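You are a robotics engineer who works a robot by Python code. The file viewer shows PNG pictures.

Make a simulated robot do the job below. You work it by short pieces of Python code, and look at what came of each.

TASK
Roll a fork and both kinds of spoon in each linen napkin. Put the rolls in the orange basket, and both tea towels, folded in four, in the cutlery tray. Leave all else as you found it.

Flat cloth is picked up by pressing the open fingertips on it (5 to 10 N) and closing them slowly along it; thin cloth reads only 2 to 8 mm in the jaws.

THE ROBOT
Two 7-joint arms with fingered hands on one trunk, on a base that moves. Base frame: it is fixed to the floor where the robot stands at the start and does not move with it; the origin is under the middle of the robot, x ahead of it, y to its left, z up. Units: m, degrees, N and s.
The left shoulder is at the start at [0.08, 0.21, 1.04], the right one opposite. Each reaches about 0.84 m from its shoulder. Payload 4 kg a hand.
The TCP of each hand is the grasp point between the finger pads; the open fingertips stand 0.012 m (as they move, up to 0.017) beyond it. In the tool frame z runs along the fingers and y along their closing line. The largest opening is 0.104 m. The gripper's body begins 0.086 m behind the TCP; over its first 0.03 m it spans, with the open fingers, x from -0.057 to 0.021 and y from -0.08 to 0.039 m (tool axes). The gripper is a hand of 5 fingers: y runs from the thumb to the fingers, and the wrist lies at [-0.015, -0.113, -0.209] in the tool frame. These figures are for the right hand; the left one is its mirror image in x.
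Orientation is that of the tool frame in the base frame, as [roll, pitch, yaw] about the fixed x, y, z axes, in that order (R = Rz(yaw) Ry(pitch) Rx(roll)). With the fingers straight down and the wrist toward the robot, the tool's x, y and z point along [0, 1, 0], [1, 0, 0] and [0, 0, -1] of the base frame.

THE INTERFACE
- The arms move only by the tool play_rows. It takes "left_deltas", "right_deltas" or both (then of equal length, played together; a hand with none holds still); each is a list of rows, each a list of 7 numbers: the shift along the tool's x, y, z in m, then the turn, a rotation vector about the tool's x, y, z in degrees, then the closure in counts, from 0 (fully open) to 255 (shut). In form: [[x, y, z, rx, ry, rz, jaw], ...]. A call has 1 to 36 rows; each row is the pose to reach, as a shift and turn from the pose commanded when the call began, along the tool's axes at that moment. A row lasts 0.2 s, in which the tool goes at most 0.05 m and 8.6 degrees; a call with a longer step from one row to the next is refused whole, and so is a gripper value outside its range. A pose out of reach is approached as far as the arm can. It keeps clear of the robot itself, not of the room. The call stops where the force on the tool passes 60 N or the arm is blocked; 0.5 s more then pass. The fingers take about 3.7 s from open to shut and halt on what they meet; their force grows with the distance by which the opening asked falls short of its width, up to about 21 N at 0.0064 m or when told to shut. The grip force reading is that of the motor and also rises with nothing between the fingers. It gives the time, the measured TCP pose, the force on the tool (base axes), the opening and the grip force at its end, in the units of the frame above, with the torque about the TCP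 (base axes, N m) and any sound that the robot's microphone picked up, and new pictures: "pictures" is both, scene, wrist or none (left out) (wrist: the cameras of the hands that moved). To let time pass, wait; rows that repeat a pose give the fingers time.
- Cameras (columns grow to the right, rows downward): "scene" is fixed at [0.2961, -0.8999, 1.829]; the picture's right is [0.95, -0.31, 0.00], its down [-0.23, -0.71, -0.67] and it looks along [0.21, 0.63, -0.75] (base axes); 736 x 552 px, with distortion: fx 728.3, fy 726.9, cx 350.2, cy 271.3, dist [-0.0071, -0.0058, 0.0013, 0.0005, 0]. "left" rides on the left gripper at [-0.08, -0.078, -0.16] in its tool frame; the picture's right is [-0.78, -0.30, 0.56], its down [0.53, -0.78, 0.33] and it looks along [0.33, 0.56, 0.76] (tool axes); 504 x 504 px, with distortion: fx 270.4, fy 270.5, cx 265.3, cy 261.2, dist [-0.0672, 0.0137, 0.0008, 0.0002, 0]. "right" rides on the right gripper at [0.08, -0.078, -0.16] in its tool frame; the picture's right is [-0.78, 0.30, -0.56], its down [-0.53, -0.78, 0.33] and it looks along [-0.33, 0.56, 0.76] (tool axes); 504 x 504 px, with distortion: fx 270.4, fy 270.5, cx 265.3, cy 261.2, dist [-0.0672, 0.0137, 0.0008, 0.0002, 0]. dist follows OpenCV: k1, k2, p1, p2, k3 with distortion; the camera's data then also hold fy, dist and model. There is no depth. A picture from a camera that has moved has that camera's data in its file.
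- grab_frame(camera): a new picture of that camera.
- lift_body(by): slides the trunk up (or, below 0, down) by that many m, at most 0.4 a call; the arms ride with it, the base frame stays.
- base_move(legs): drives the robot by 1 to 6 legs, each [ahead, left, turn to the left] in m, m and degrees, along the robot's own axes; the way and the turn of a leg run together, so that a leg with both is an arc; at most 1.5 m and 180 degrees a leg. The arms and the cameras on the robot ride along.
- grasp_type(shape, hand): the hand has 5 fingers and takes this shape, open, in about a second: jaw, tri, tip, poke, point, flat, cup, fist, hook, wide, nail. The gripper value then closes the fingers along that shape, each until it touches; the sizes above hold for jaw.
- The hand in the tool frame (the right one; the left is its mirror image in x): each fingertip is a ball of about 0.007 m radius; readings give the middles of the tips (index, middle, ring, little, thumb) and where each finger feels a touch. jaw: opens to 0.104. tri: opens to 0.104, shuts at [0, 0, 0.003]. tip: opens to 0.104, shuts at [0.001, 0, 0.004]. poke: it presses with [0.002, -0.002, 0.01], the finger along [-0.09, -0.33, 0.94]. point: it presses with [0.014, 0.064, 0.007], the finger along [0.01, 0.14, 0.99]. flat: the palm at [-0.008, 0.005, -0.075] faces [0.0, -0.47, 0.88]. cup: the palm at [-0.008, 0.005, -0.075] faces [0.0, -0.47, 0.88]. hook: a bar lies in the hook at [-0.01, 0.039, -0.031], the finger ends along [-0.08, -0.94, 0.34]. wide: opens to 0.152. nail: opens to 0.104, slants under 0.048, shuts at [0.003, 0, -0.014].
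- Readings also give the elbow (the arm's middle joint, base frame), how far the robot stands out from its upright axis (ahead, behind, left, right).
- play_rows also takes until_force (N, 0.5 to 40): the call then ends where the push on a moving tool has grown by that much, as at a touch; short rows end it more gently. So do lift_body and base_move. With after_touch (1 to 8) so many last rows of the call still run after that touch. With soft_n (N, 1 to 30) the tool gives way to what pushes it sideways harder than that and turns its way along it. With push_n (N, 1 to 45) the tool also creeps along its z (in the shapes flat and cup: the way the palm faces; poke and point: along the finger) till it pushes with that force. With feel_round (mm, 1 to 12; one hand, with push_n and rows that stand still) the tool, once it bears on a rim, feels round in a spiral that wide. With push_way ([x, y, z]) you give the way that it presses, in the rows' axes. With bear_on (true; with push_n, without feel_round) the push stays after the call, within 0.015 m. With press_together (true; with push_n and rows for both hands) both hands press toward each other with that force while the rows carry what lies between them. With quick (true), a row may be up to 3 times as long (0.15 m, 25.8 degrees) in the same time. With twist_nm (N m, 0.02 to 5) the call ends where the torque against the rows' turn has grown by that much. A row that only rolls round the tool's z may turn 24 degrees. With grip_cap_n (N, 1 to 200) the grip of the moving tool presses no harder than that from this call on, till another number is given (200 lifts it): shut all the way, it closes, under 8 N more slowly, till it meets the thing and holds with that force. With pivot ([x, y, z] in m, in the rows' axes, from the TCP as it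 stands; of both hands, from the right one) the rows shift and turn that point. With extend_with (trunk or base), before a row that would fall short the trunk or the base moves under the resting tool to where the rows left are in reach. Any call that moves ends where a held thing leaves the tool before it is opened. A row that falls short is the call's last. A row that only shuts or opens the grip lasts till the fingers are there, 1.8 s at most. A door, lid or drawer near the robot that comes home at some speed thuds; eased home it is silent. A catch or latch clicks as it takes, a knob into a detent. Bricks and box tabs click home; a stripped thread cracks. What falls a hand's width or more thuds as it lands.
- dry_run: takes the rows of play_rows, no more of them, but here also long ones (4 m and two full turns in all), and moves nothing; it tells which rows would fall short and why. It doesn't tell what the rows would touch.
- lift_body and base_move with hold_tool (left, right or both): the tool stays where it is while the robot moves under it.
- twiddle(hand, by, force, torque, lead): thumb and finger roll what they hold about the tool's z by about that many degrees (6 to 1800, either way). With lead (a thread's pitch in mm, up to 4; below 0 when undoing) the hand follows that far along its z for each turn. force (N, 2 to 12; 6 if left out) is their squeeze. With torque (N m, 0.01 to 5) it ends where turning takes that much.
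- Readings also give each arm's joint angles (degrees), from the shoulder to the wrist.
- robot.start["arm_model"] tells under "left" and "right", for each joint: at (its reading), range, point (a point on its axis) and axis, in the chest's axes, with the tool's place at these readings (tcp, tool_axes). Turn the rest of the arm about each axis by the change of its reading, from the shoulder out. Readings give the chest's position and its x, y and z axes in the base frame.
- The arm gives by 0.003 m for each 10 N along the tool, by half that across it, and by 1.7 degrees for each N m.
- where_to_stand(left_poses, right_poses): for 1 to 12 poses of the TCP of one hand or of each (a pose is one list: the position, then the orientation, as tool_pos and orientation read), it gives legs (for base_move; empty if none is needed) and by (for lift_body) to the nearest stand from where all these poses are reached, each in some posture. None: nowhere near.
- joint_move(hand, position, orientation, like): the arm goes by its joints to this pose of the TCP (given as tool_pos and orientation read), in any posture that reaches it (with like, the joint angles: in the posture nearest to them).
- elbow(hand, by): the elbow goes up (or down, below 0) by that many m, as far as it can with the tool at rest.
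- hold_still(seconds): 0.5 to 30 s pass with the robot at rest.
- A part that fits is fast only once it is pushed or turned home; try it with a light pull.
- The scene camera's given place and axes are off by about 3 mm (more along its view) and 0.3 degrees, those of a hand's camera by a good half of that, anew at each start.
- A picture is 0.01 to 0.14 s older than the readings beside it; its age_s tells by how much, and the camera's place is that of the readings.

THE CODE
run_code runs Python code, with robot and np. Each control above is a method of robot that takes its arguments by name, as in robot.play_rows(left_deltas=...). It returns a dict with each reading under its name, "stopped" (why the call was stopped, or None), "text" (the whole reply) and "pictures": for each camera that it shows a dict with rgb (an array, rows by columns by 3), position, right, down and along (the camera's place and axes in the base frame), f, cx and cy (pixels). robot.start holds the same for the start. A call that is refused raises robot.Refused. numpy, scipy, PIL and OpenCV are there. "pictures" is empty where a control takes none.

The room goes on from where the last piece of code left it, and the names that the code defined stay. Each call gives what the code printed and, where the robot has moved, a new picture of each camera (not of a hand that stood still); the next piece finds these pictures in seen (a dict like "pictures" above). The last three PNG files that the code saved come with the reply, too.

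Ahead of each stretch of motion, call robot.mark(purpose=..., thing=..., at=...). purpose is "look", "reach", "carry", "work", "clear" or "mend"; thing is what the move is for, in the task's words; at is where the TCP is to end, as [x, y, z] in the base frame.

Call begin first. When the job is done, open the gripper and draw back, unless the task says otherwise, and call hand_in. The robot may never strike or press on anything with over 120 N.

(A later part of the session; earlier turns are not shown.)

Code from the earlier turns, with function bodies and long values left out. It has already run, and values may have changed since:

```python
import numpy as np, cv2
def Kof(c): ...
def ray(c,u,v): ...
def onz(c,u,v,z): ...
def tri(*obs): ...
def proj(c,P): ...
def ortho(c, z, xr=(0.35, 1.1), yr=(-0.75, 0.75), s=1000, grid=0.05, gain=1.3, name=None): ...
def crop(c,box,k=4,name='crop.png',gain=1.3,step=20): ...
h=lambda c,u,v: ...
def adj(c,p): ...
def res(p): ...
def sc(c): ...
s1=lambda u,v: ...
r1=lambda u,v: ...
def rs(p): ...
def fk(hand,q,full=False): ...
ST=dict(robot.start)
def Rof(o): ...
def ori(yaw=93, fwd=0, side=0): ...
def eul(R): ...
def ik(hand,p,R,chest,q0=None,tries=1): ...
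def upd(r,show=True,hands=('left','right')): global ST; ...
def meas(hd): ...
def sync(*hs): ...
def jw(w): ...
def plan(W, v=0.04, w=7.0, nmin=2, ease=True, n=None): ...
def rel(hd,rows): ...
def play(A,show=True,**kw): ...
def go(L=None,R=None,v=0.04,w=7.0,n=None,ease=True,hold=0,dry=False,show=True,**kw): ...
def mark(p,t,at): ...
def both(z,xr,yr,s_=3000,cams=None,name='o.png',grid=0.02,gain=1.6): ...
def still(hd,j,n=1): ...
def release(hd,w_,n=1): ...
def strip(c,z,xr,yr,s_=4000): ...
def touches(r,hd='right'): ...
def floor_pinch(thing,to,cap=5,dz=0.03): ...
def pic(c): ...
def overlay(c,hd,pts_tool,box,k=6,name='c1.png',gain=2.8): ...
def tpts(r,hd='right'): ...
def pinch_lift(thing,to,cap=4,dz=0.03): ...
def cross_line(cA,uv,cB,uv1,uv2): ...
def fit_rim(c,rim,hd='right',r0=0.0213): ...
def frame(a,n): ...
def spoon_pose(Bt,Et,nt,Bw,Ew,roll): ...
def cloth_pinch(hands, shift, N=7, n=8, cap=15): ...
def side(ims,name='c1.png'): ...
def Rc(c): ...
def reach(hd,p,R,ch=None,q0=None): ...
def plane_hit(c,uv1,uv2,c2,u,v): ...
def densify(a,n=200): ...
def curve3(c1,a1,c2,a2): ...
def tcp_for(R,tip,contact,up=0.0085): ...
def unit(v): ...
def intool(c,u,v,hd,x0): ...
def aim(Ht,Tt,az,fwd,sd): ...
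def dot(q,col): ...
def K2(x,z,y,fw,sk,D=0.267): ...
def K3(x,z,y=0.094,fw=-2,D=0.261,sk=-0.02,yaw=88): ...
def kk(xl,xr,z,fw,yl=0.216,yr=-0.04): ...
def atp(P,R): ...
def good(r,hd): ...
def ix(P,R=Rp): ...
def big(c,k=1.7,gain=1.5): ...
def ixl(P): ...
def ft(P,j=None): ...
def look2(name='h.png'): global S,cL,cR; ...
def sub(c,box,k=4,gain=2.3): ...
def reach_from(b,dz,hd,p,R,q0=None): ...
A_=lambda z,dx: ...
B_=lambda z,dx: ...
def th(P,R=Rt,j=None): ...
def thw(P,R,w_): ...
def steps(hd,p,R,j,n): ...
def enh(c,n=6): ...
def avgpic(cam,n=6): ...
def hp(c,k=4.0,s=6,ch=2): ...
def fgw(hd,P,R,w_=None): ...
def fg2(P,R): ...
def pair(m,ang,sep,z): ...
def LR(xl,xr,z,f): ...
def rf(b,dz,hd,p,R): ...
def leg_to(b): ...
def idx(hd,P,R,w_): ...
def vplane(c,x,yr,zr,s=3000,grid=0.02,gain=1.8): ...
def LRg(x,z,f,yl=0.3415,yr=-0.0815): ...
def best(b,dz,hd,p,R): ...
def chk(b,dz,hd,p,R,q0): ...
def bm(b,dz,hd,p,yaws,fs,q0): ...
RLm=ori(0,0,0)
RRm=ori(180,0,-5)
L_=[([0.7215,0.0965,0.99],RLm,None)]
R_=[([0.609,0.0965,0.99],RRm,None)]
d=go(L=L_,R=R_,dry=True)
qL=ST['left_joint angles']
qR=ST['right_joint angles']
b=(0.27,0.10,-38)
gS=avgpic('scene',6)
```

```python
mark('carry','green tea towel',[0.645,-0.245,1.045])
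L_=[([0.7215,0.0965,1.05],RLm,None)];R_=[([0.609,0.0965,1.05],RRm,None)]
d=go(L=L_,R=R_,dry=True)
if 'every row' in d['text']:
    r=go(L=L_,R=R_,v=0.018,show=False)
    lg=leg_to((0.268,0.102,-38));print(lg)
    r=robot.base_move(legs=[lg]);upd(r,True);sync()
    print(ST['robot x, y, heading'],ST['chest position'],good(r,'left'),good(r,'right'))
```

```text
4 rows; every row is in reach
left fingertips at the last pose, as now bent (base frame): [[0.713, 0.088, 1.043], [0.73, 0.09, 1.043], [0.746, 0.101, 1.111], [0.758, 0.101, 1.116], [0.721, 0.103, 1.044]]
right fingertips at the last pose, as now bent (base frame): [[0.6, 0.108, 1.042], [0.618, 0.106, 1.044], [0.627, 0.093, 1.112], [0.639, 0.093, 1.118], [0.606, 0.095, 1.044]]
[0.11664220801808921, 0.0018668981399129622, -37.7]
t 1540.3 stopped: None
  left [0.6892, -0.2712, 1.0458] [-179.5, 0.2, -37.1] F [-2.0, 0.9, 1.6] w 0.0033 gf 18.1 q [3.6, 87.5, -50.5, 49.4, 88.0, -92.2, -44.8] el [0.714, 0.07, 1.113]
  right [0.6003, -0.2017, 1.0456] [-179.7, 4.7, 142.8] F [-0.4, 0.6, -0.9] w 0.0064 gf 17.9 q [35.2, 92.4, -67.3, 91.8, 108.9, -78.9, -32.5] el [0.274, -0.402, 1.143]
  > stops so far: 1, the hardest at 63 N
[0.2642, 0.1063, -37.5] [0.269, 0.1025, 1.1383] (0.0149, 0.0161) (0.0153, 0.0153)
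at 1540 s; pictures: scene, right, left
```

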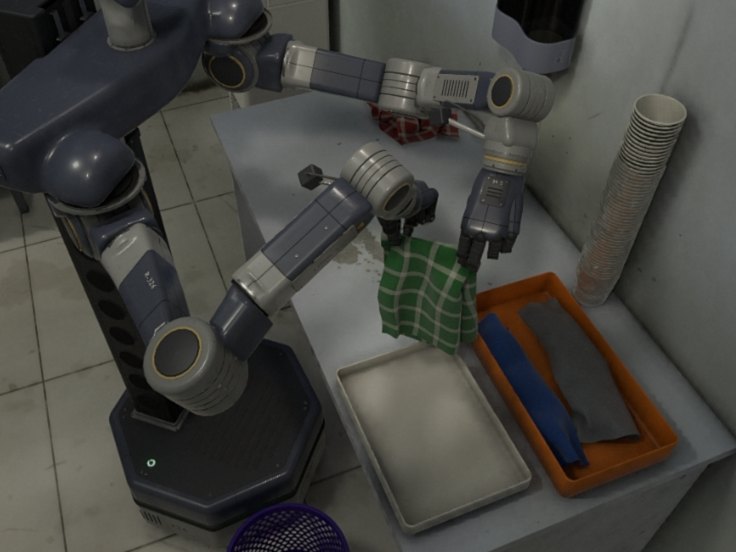

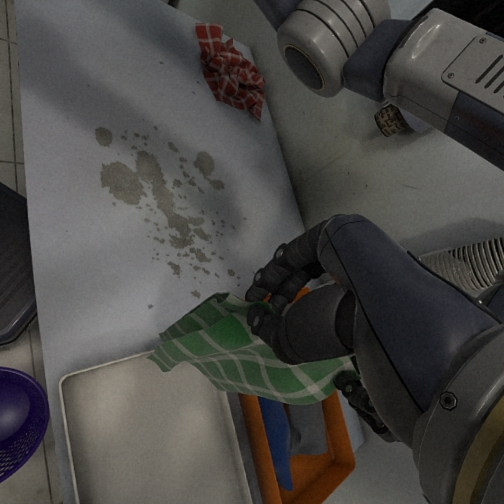

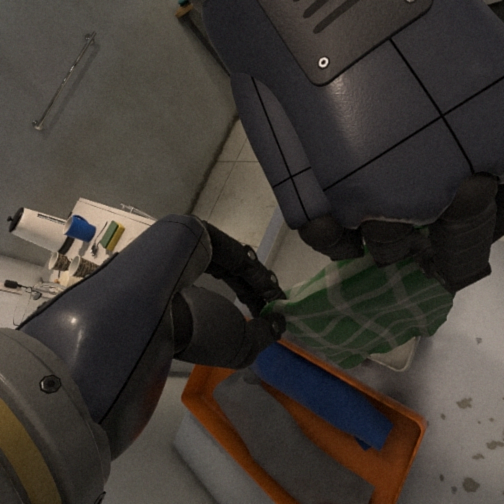

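```python
def face(m,a,z,fl=0,fr=0,sep=0.1128,ty=0):
    d=np.array([np.cos(np.radians(a)),np.sin(np.radians(a)),0]);c=np.array([m[0],m[1],z])
    return (c+d*sep/2,ori(a,fl),None),(c-d*sep/2,ori(180+a+ty,fr,-5),None)
mark('carry','green tea towel',[0.604,-0.175,0.99])
W=[face((0.631,-0.215),-24,1.048,2),face((0.617,-0.195),-10,1.048,4),face((0.604,-0.178),2.5,1.048,5,0,ty=-3)]
L_=[a for a,b_ in W];R_=[b_ for a,b_ in W]
d=go(L=L_,R=R_,dry=True)
if 'every row' in d['text']:
    r=go(L=L_,R=R_,v=0.02,w=4)
    r=robot.lift_body(by=-0.058);upd(r,True);sync()
    print(good(r,'left'),good(r,'right'),ST['chest position'])
    gL=avgpic('left',3);gR=avgpic('right',5);gS=avgpic('scene',5)
    side([big(gL,1.8,1.6),big(gR,1.8,1.6)],'h.png')
    sub(gS,(280,180,540,440),4,1.7).save('s.png')
```

```text
8 rows; every row is in reach
left fingertips at the last pose, as now bent (base frame): [[0.652, -0.184, 1.045], [0.668, -0.181, 1.045], [0.684, -0.163, 1.112], [0.696, -0.162, 1.117], [0.659, -0.169, 1.045]]
right fingertips at the last pose, as now bent (base frame): [[0.54, -0.17, 1.044], [0.558, -0.172, 1.047], [0.566, -0.185, 1.115], [0.578, -0.186, 1.121], [0.546, -0.183, 1.047]]
t 1544.3 stopped: None
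  left [0.6604, -0.1747, 1.0477] [174.9, 0.2, 2.5] F [-1.6, -0.4, 0.9] w 0.0031 gf 18.2 q [25.9, 76.8, -52.9, 100.2, 70.1, -87.3, 13.1] el [0.744, 0.181, 1.059]
  right [0.5473, -0.1797, 1.0475] [180.0, 5.1, 179.3] F [1.5, 0.3, -1.2] w 0.0064 gf 18.0 q [31.7, 88.8, -63.4, 88.7, 121.0, -96.6, -62.4] el [0.292, -0.396, 1.124]
  > left joints allow a turn about the tool's z of: [120.0, -110.0]
  > right joints allow a turn about the tool's z of: [70.0, -60.0]
  > stops so far: 1, the hardest at 63 N
t 1545.6 stopped: None
  left [0.6599, -0.1744, 0.9909] [174.9, 0.1, 2.5] F [-1.8, 0.5, 1.3] w 0.0031 gf 18.4 q [25.8, 77.3, -52.6, 100.1, 70.4, -87.6, 13.2] el [0.745, 0.181, 1.002]
  right [0.5473, -0.1798, 0.9898] [-179.9, 5.1, 179.3] F [0.4, 0.9, -2.3] w 0.0064 gf 18.5 q [31.6, 89.1, -63.3, 88.5, 121.2, -96.8, -62.3] el [0.293, -0.396, 1.066]
  > stops so far: 1, the hardest at 63 N
(0.0149, 0.0174) (0.0154, 0.0161) [0.2686, 0.1037, 1.0793]
at 1546 s; pictures: scene, right, left, h.png, s.png
```

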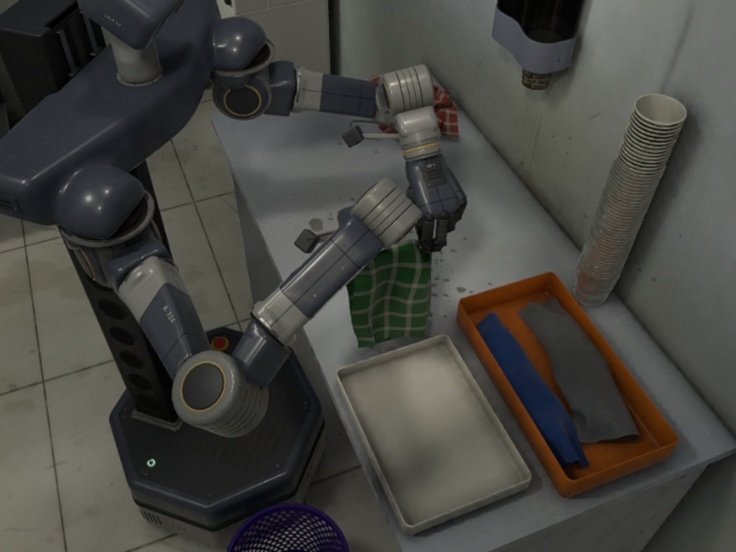

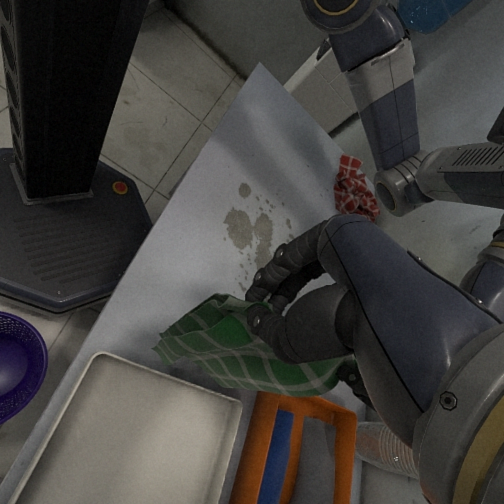

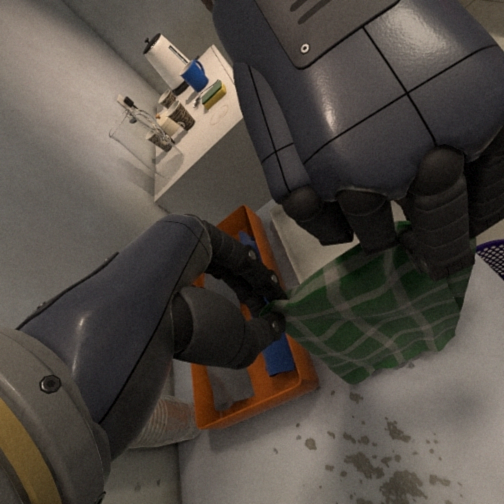

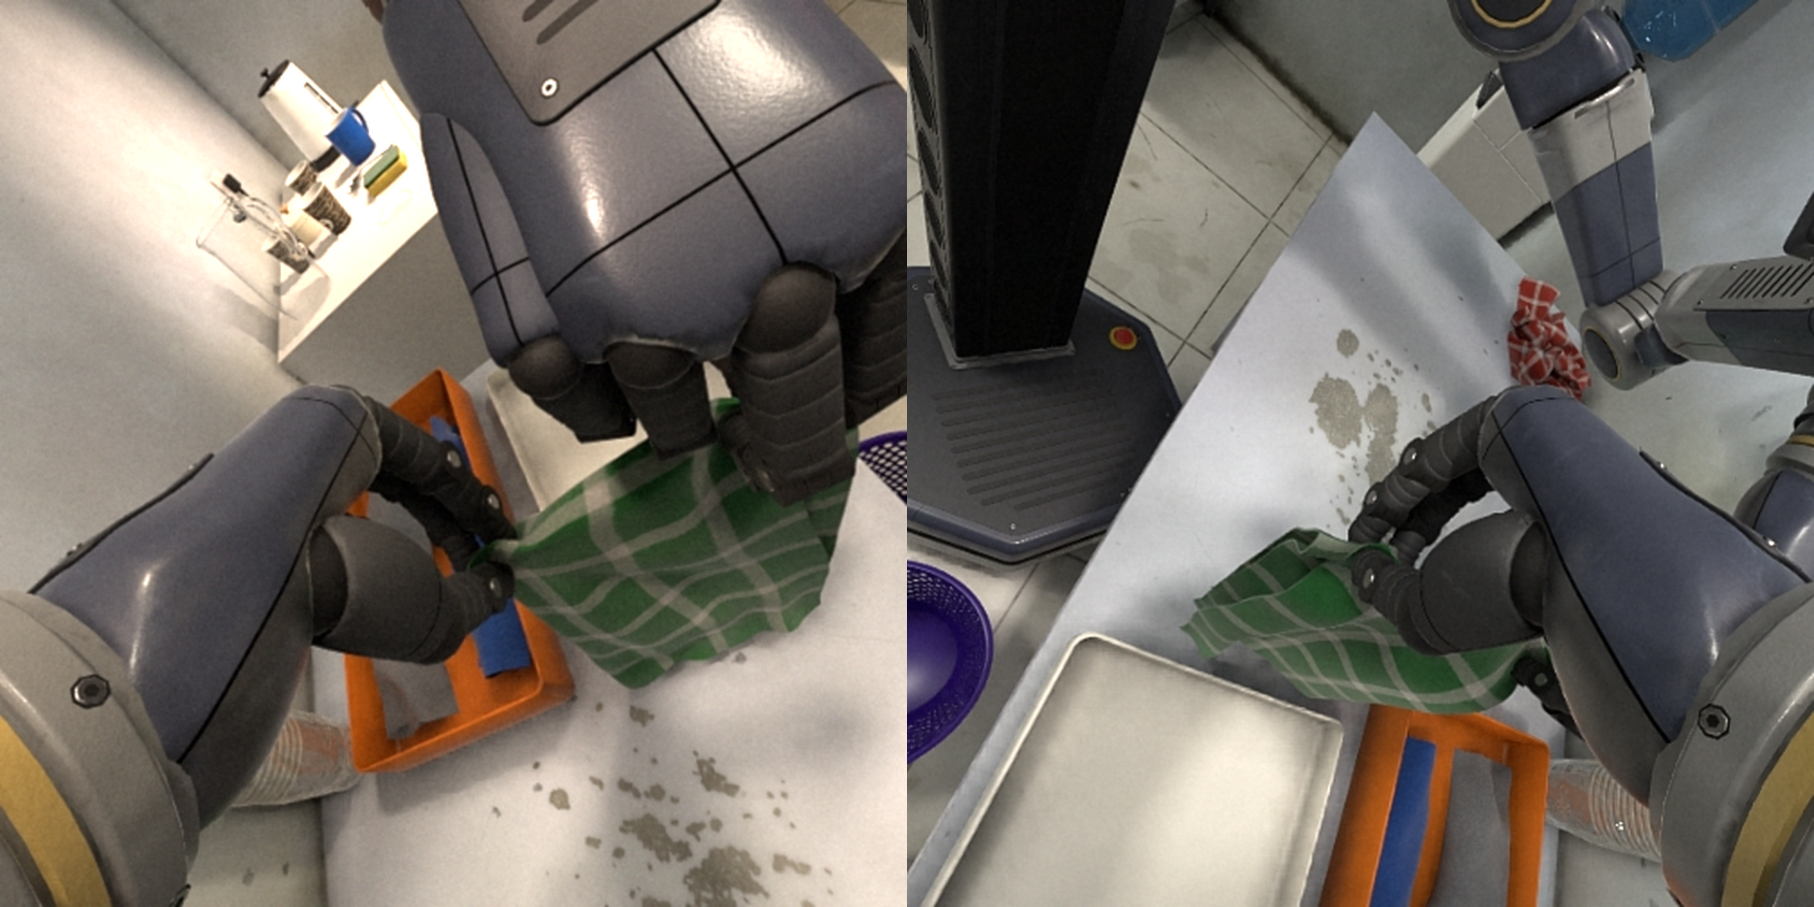

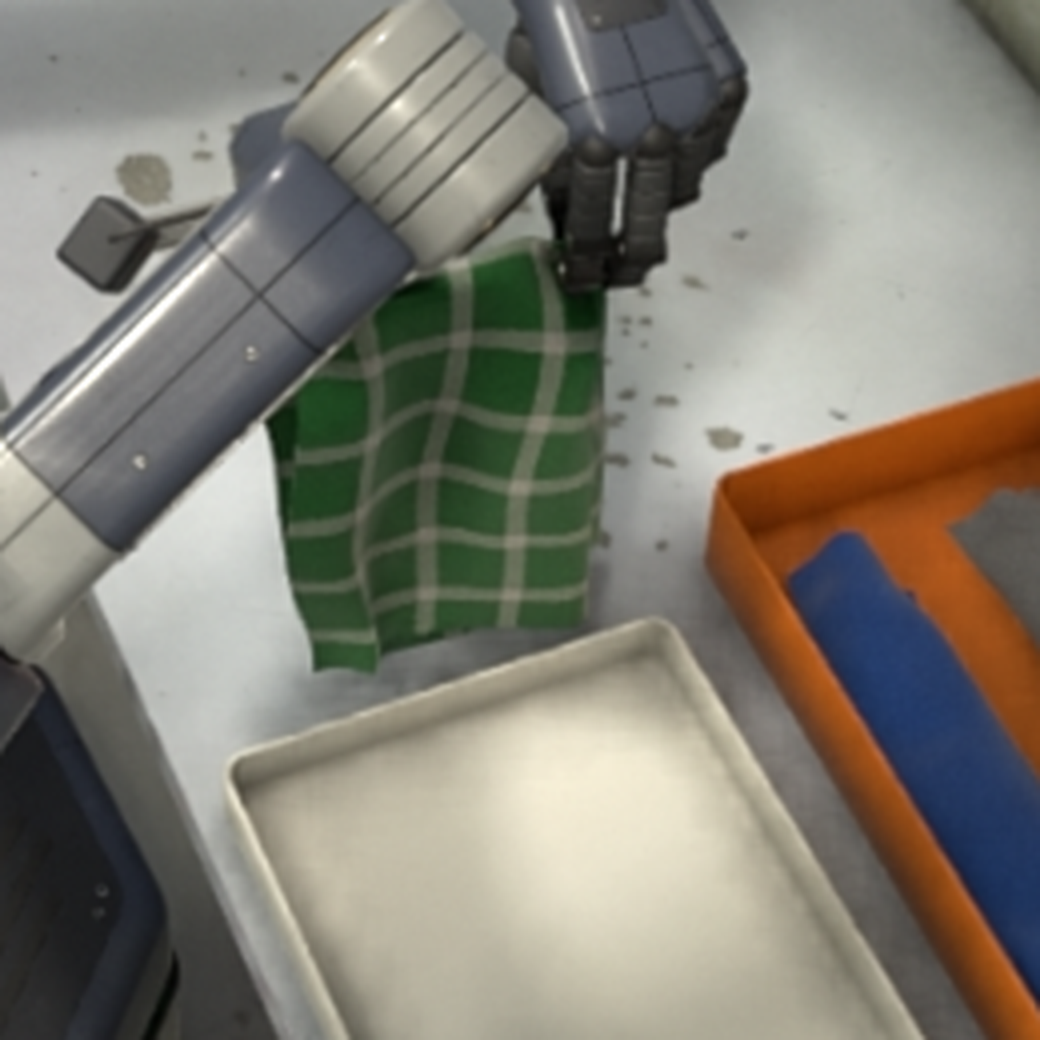

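```python
mark('carry','green tea towel',[0.612,-0.42,0.84])
W=[face((0.606,-0.25),2.5,0.965,8,-3,ty=-4),face((0.609,-0.34),2.5,0.905,12,-7,ty=-5),face((0.612,-0.42),2.5,0.842,16,-10,ty=-6)]
L_=[a for a,b_ in W];R_=[b_ for a,b_ in W]
d=go(L=L_,R=R_,dry=True)
if 'every row' in d['text']:
    r=go(L=L_,R=R_,v=0.016,w=4)
    print(good(r,'left'),good(r,'right'))
    gL=avgpic('left',3);gR=avgpic('right',3);gS=avgpic('scene',5)
    side([big(gL,1.8,1.6),big(gR,1.8,1.6)],'h.png')
    sub(gS,(300,280,560,540),4,1.7).save('s.png')
```

```text
10 rows; every row is in reach
left fingertips at the last pose, as now bent (base frame): [[0.66, -0.428, 0.84], [0.677, -0.424, 0.84], [0.693, -0.394, 0.902], [0.705, -0.392, 0.907], [0.668, -0.413, 0.837]]
right fingertips at the last pose, as now bent (base frame): [[0.549, -0.413, 0.836], [0.567, -0.415, 0.839], [0.576, -0.417, 0.909], [0.588, -0.417, 0.915], [0.555, -0.425, 0.842]]
t 1550.9 stopped: None
  left [0.6689, -0.4186, 0.8407] [164.2, -0.3, 2.4] F [-0.4, 1.7, 1.7] w 0.0031 gf 18.2 q [-5.9, 68.4, -59.6, 51.0, 55.6, -44.7, -2.4] el [0.669, 0.047, 0.961]
  right [0.5561, -0.4222, 0.8419] [-170.0, 5.0, 177.4] F [1.1, 0.3, -1.0] w 0.0064 gf 18.1 q [36.9, 81.0, -74.7, 54.3, 101.1, -100.5, -106.7] el [0.263, -0.399, 1.029]
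  > left joints allow a turn about the tool's z of: [40.0, -90.0]
  > right joints allow a turn about the tool's z of: [250.0, -70.0]
  > stops so far: 1, the hardest at 63 N
(0.0149, 0.0174) (0.0154, 0.0161)
at 1551 s; pictures: scene, right, left, h.png, s.png
```

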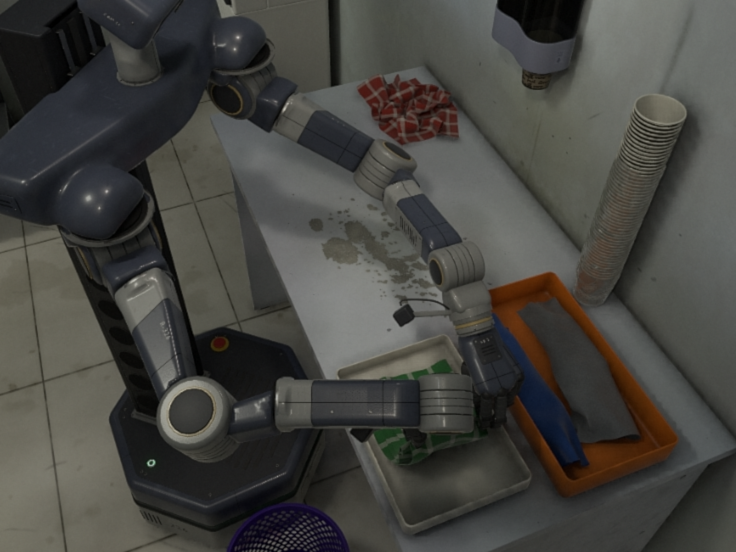

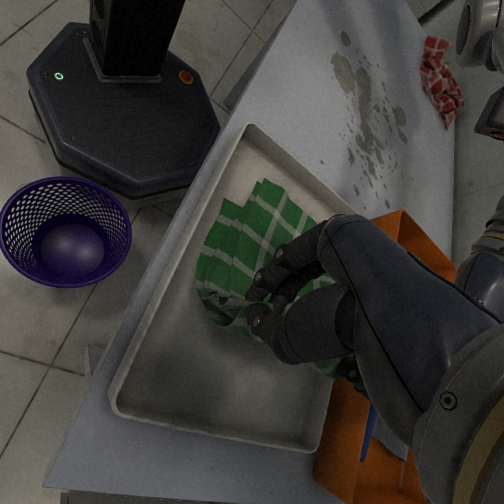

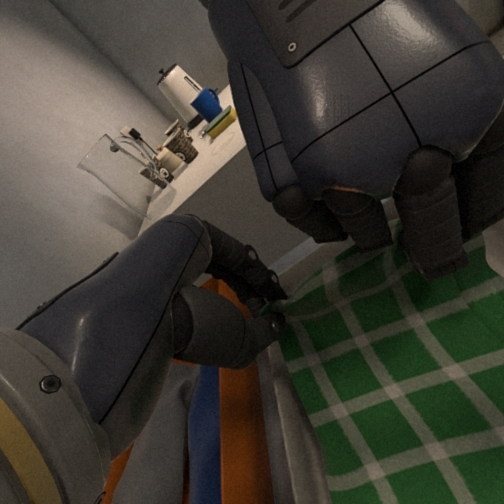

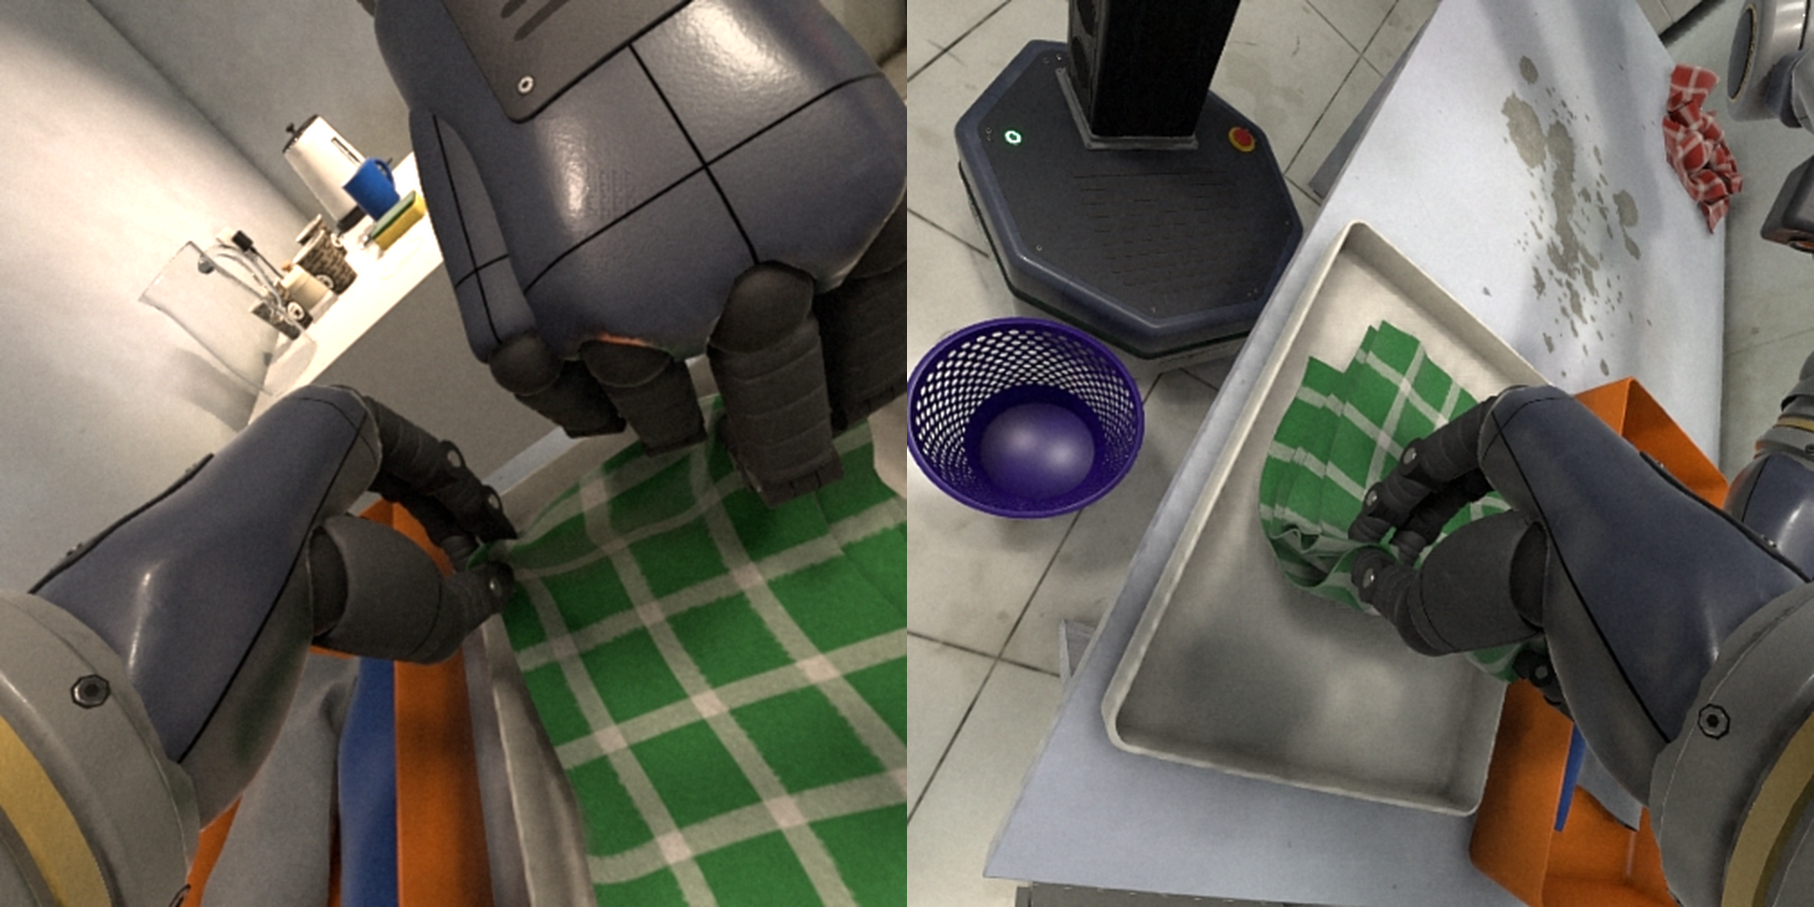

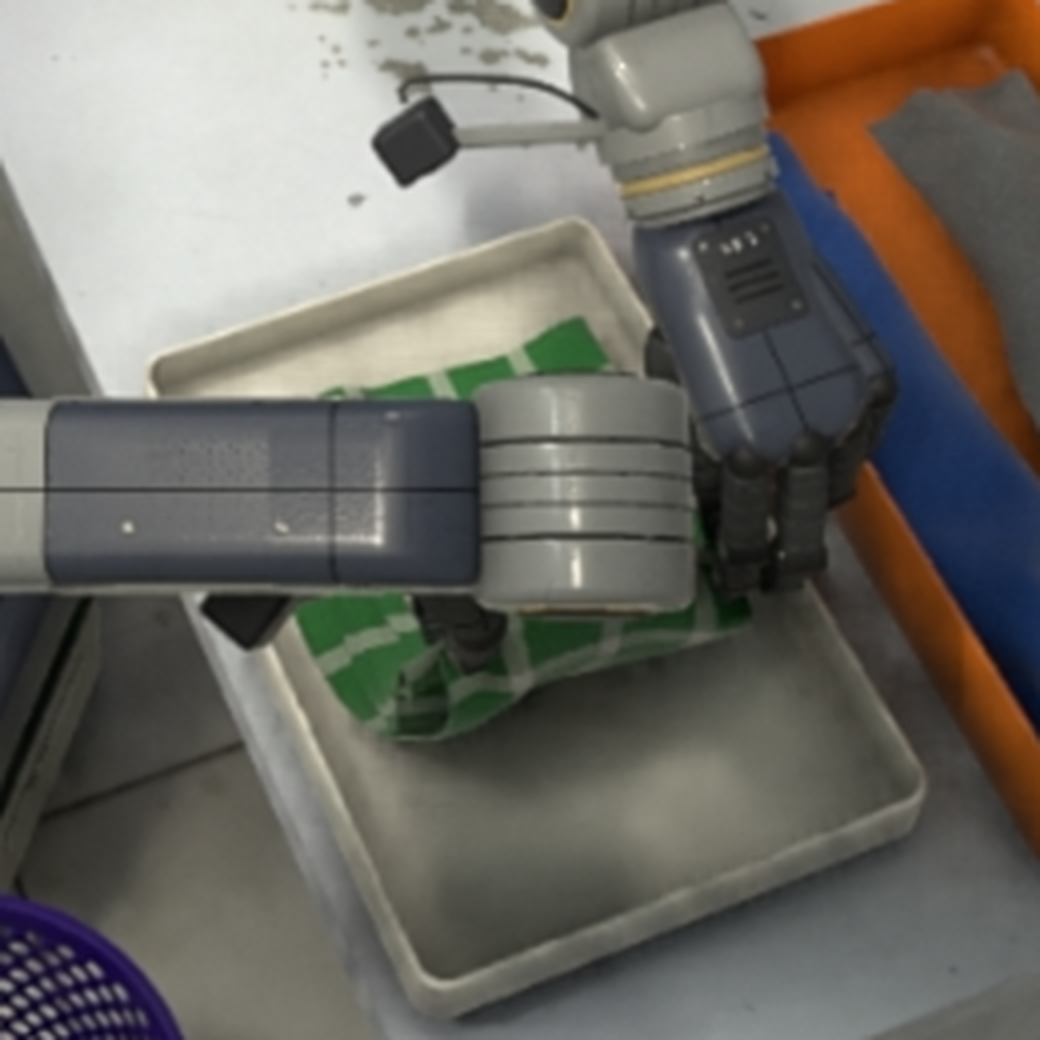

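```python
mark('carry','green tea towel',[0.616,-0.474,0.778])
W=[face((0.615,-0.458),2.5,0.812,17,-10,ty=-6),face((0.617,-0.476),2.5,0.779,17,-9,ty=-6)]
L_=[a for a,b_ in W];R_=[b_ for a,b_ in W]
d=go(L=L_,R=R_,dry=True)
if 'every row' in d['text']:
    r=go(L=L_,R=R_,v=0.011,w=4)
    print(good(r,'left'),good(r,'right'))
    gL=avgpic('left',3);gR=avgpic('right',3);gS=avgpic('scene',5)
    side([big(gL,1.8,1.6),big(gR,1.8,1.6)],'h.png')
    sub(gS,(300,280,560,540),4,1.7).save('s.png')
```

```text
5 rows; every row is in reach
left fingertips at the last pose, as now bent (base frame): [[0.666, -0.484, 0.778], [0.682, -0.48, 0.777], [0.698, -0.449, 0.839], [0.71, -0.447, 0.844], [0.673, -0.469, 0.774]]
right fingertips at the last pose, as now bent (base frame): [[0.554, -0.469, 0.774], [0.572, -0.471, 0.776], [0.581, -0.474, 0.846], [0.593, -0.475, 0.852], [0.56, -0.481, 0.779]]
t 1553.9 stopped: None
  left [0.6738, -0.4739, 0.7781] [163.1, -0.1, 2.3] F [-1.1, 0.5, 1.4] w 0.0031 gf 18.1 q [-22.3, 70.9, -51.0, 18.2, 69.3, -31.4, -26.9] el [0.611, -0.01, 0.971]
  right [0.5624, -0.4781, 0.781] [-171.1, 5.1, 177.5] F [0.5, 1.8, 4.1] w 0.0064 gf 18.1 q [28.5, 78.6, -75.0, 29.0, 97.2, -99.3, -125.3] el [0.304, -0.385, 1.017]
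  > left joints allow a turn about the tool's z of: [0.0, 0.0]
  > right joints allow a turn about the tool's z of: [290.0, -50.0]
  > stops so far: 1, the hardest at 63 N
(0.0149, 0.0174) (0.015, 0.015)
at 1554 s; pictures: scene, right, left, h.png, s.png
```

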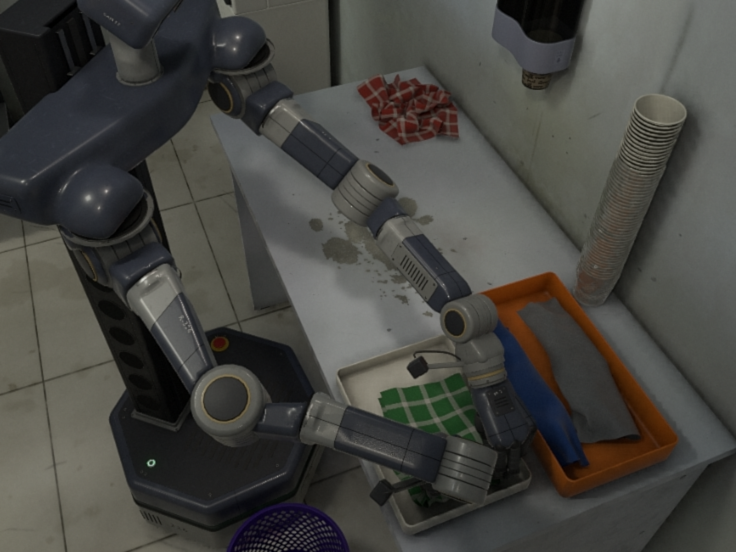

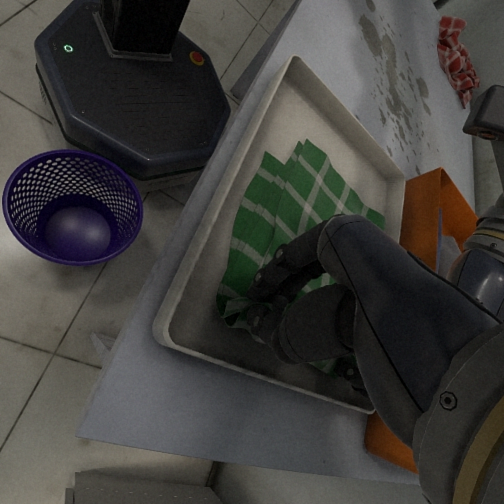

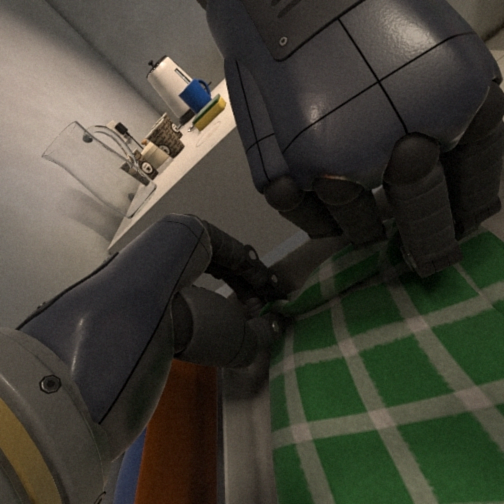

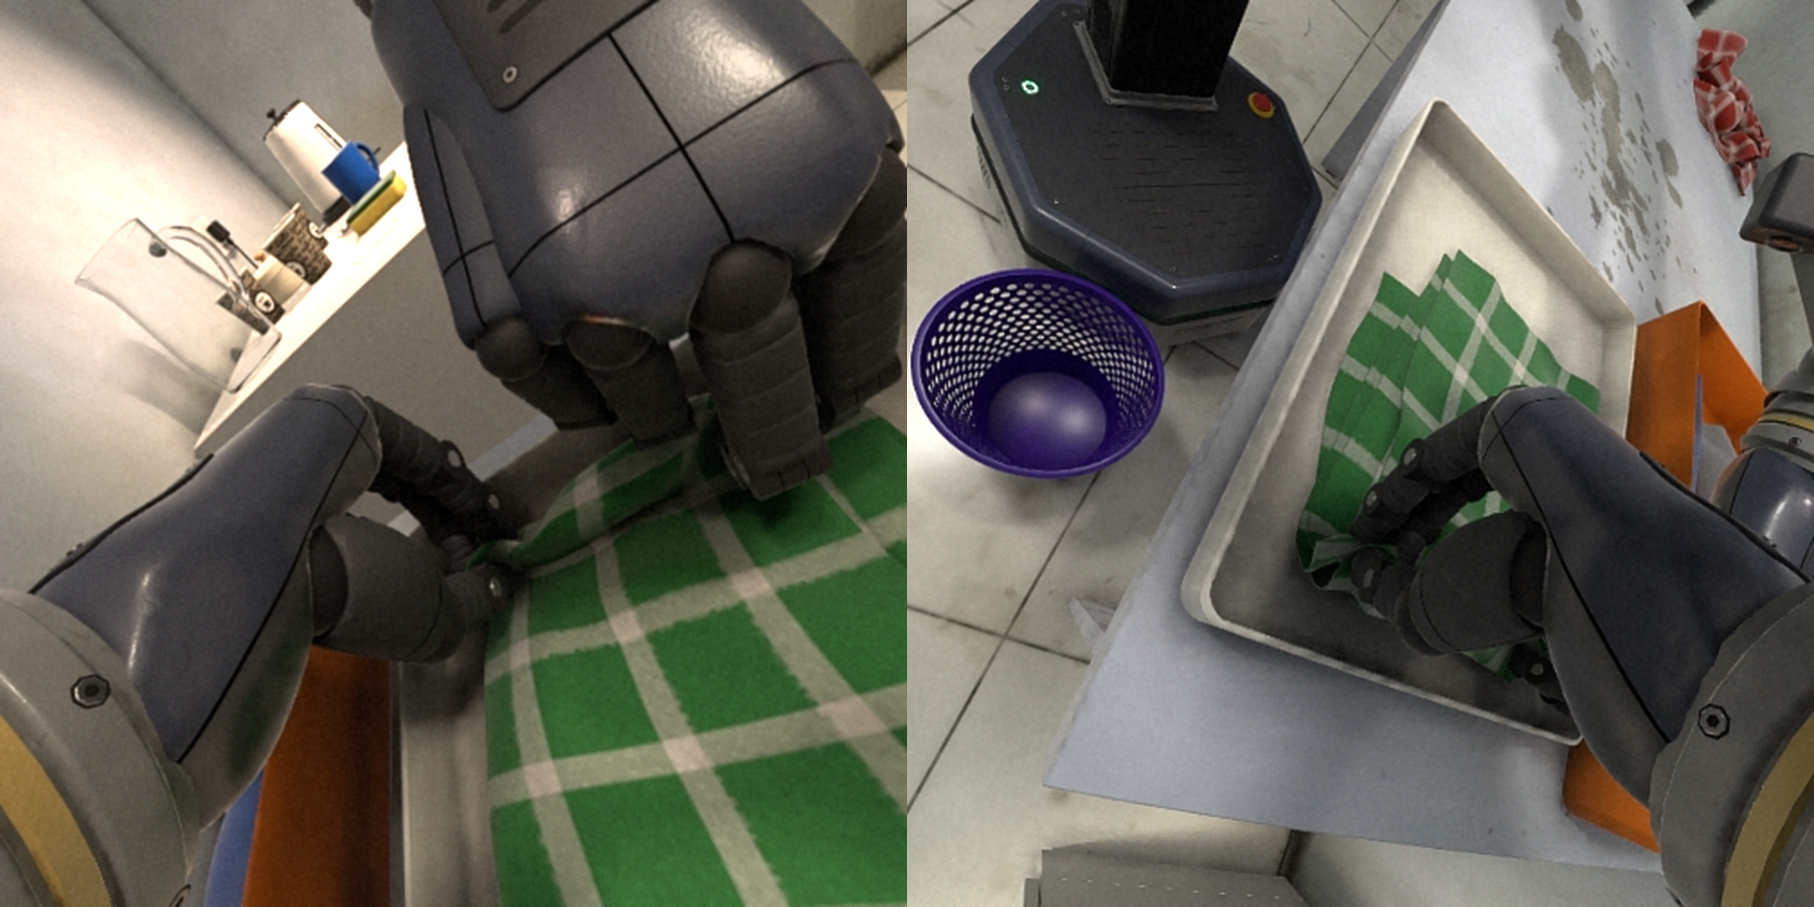

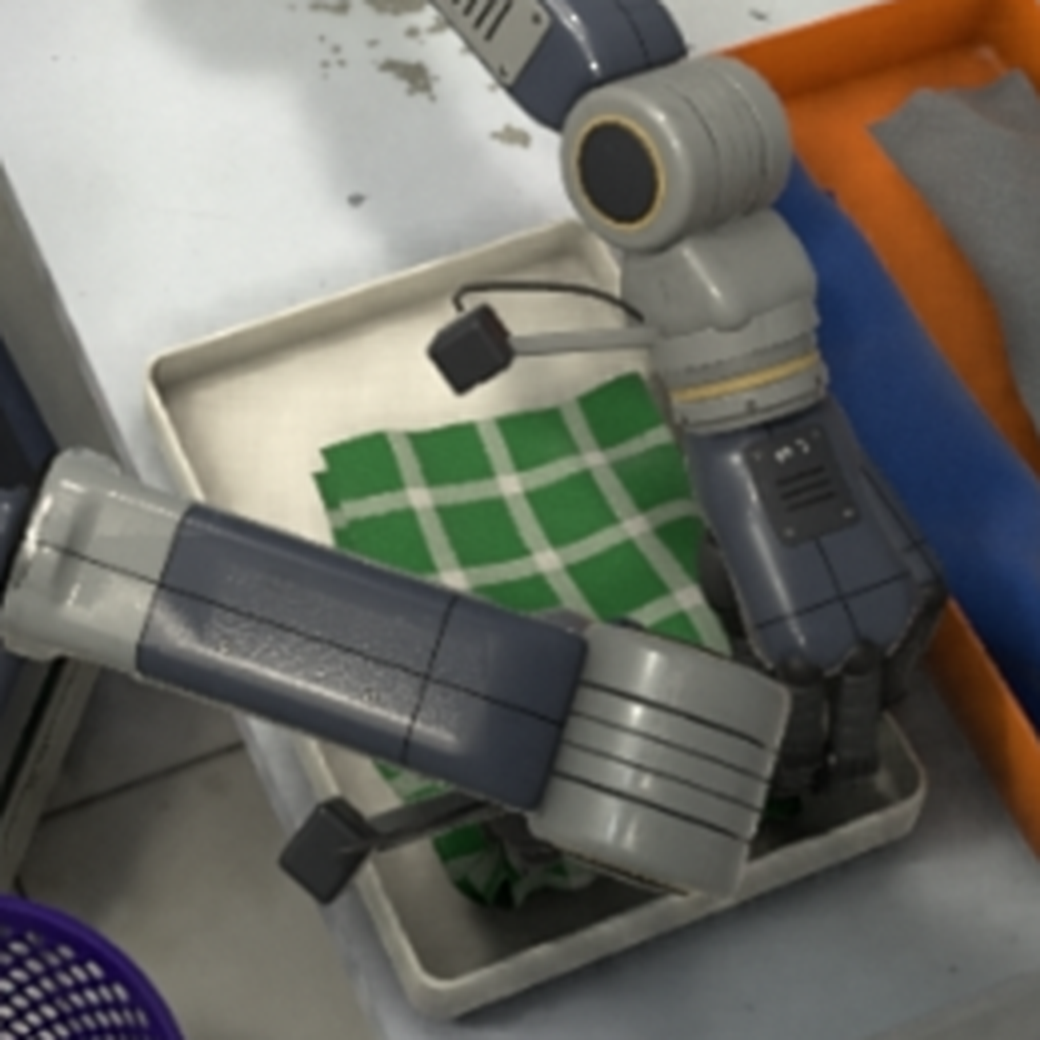

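```python
mark('carry','green tea towel',[0.616,-0.437,0.778])
W=[face((0.6165,-0.437),2.5,0.779,12,-3,ty=-6)]
L_=[a for a,b_ in W];R_=[b_ for a,b_ in W]
d=go(L=L_,R=R_,dry=True)
if 'every row' in d['text']:
    r=go(L=L_,R=R_,v=0.006,w=2)
    print(good(r,'left'),good(r,'right'))
    gL=avgpic('left',3);gR=avgpic('right',5);gS=avgpic('scene',5)
    side([big(gL,1.8,1.6),sub(gR,(130,100,430,400),3,2.2)],'h.png')
    sub(gS,(300,280,560,540),4,1.7).save('s.png')
```

```text
3 rows; every row is in reach
left fingertips at the last pose, as now bent (base frame): [[0.665, -0.445, 0.777], [0.682, -0.441, 0.776], [0.698, -0.416, 0.841], [0.71, -0.414, 0.845], [0.672, -0.43, 0.775]]
right fingertips at the last pose, as now bent (base frame): [[0.554, -0.43, 0.775], [0.572, -0.432, 0.777], [0.58, -0.442, 0.846], [0.592, -0.443, 0.852], [0.56, -0.442, 0.779]]
t 1556.2 stopped: None
  left [0.6735, -0.4349, 0.7779] [168.1, -0.2, 2.4] F [-1.3, -0.2, 2.2] w 0.0031 gf 17.4 q [-13.5, 68.2, -59.3, 34.7, 61.3, -39.4, -11.5] el [0.644, 0.021, 0.96]
  right [0.5609, -0.4394, 0.7795] [-177.1, 4.8, 177.1] F [0.3, -1.3, -0.5] w 0.0064 gf 17.7 q [30.8, 76.2, -74.8, 35.6, 101.3, -100.9, -120.3] el [0.292, -0.386, 1.004]
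  > left joints allow a turn about the tool's z of: [20.0, -70.0]
  > right joints allow a turn about the tool's z of: [210.0, -50.0]
  > stops so far: 1, the hardest at 63 N
(0.0149, 0.0174) (0.0153, 0.0153)
at 1556 s; pictures: scene, right, left, h.png, s.png
```

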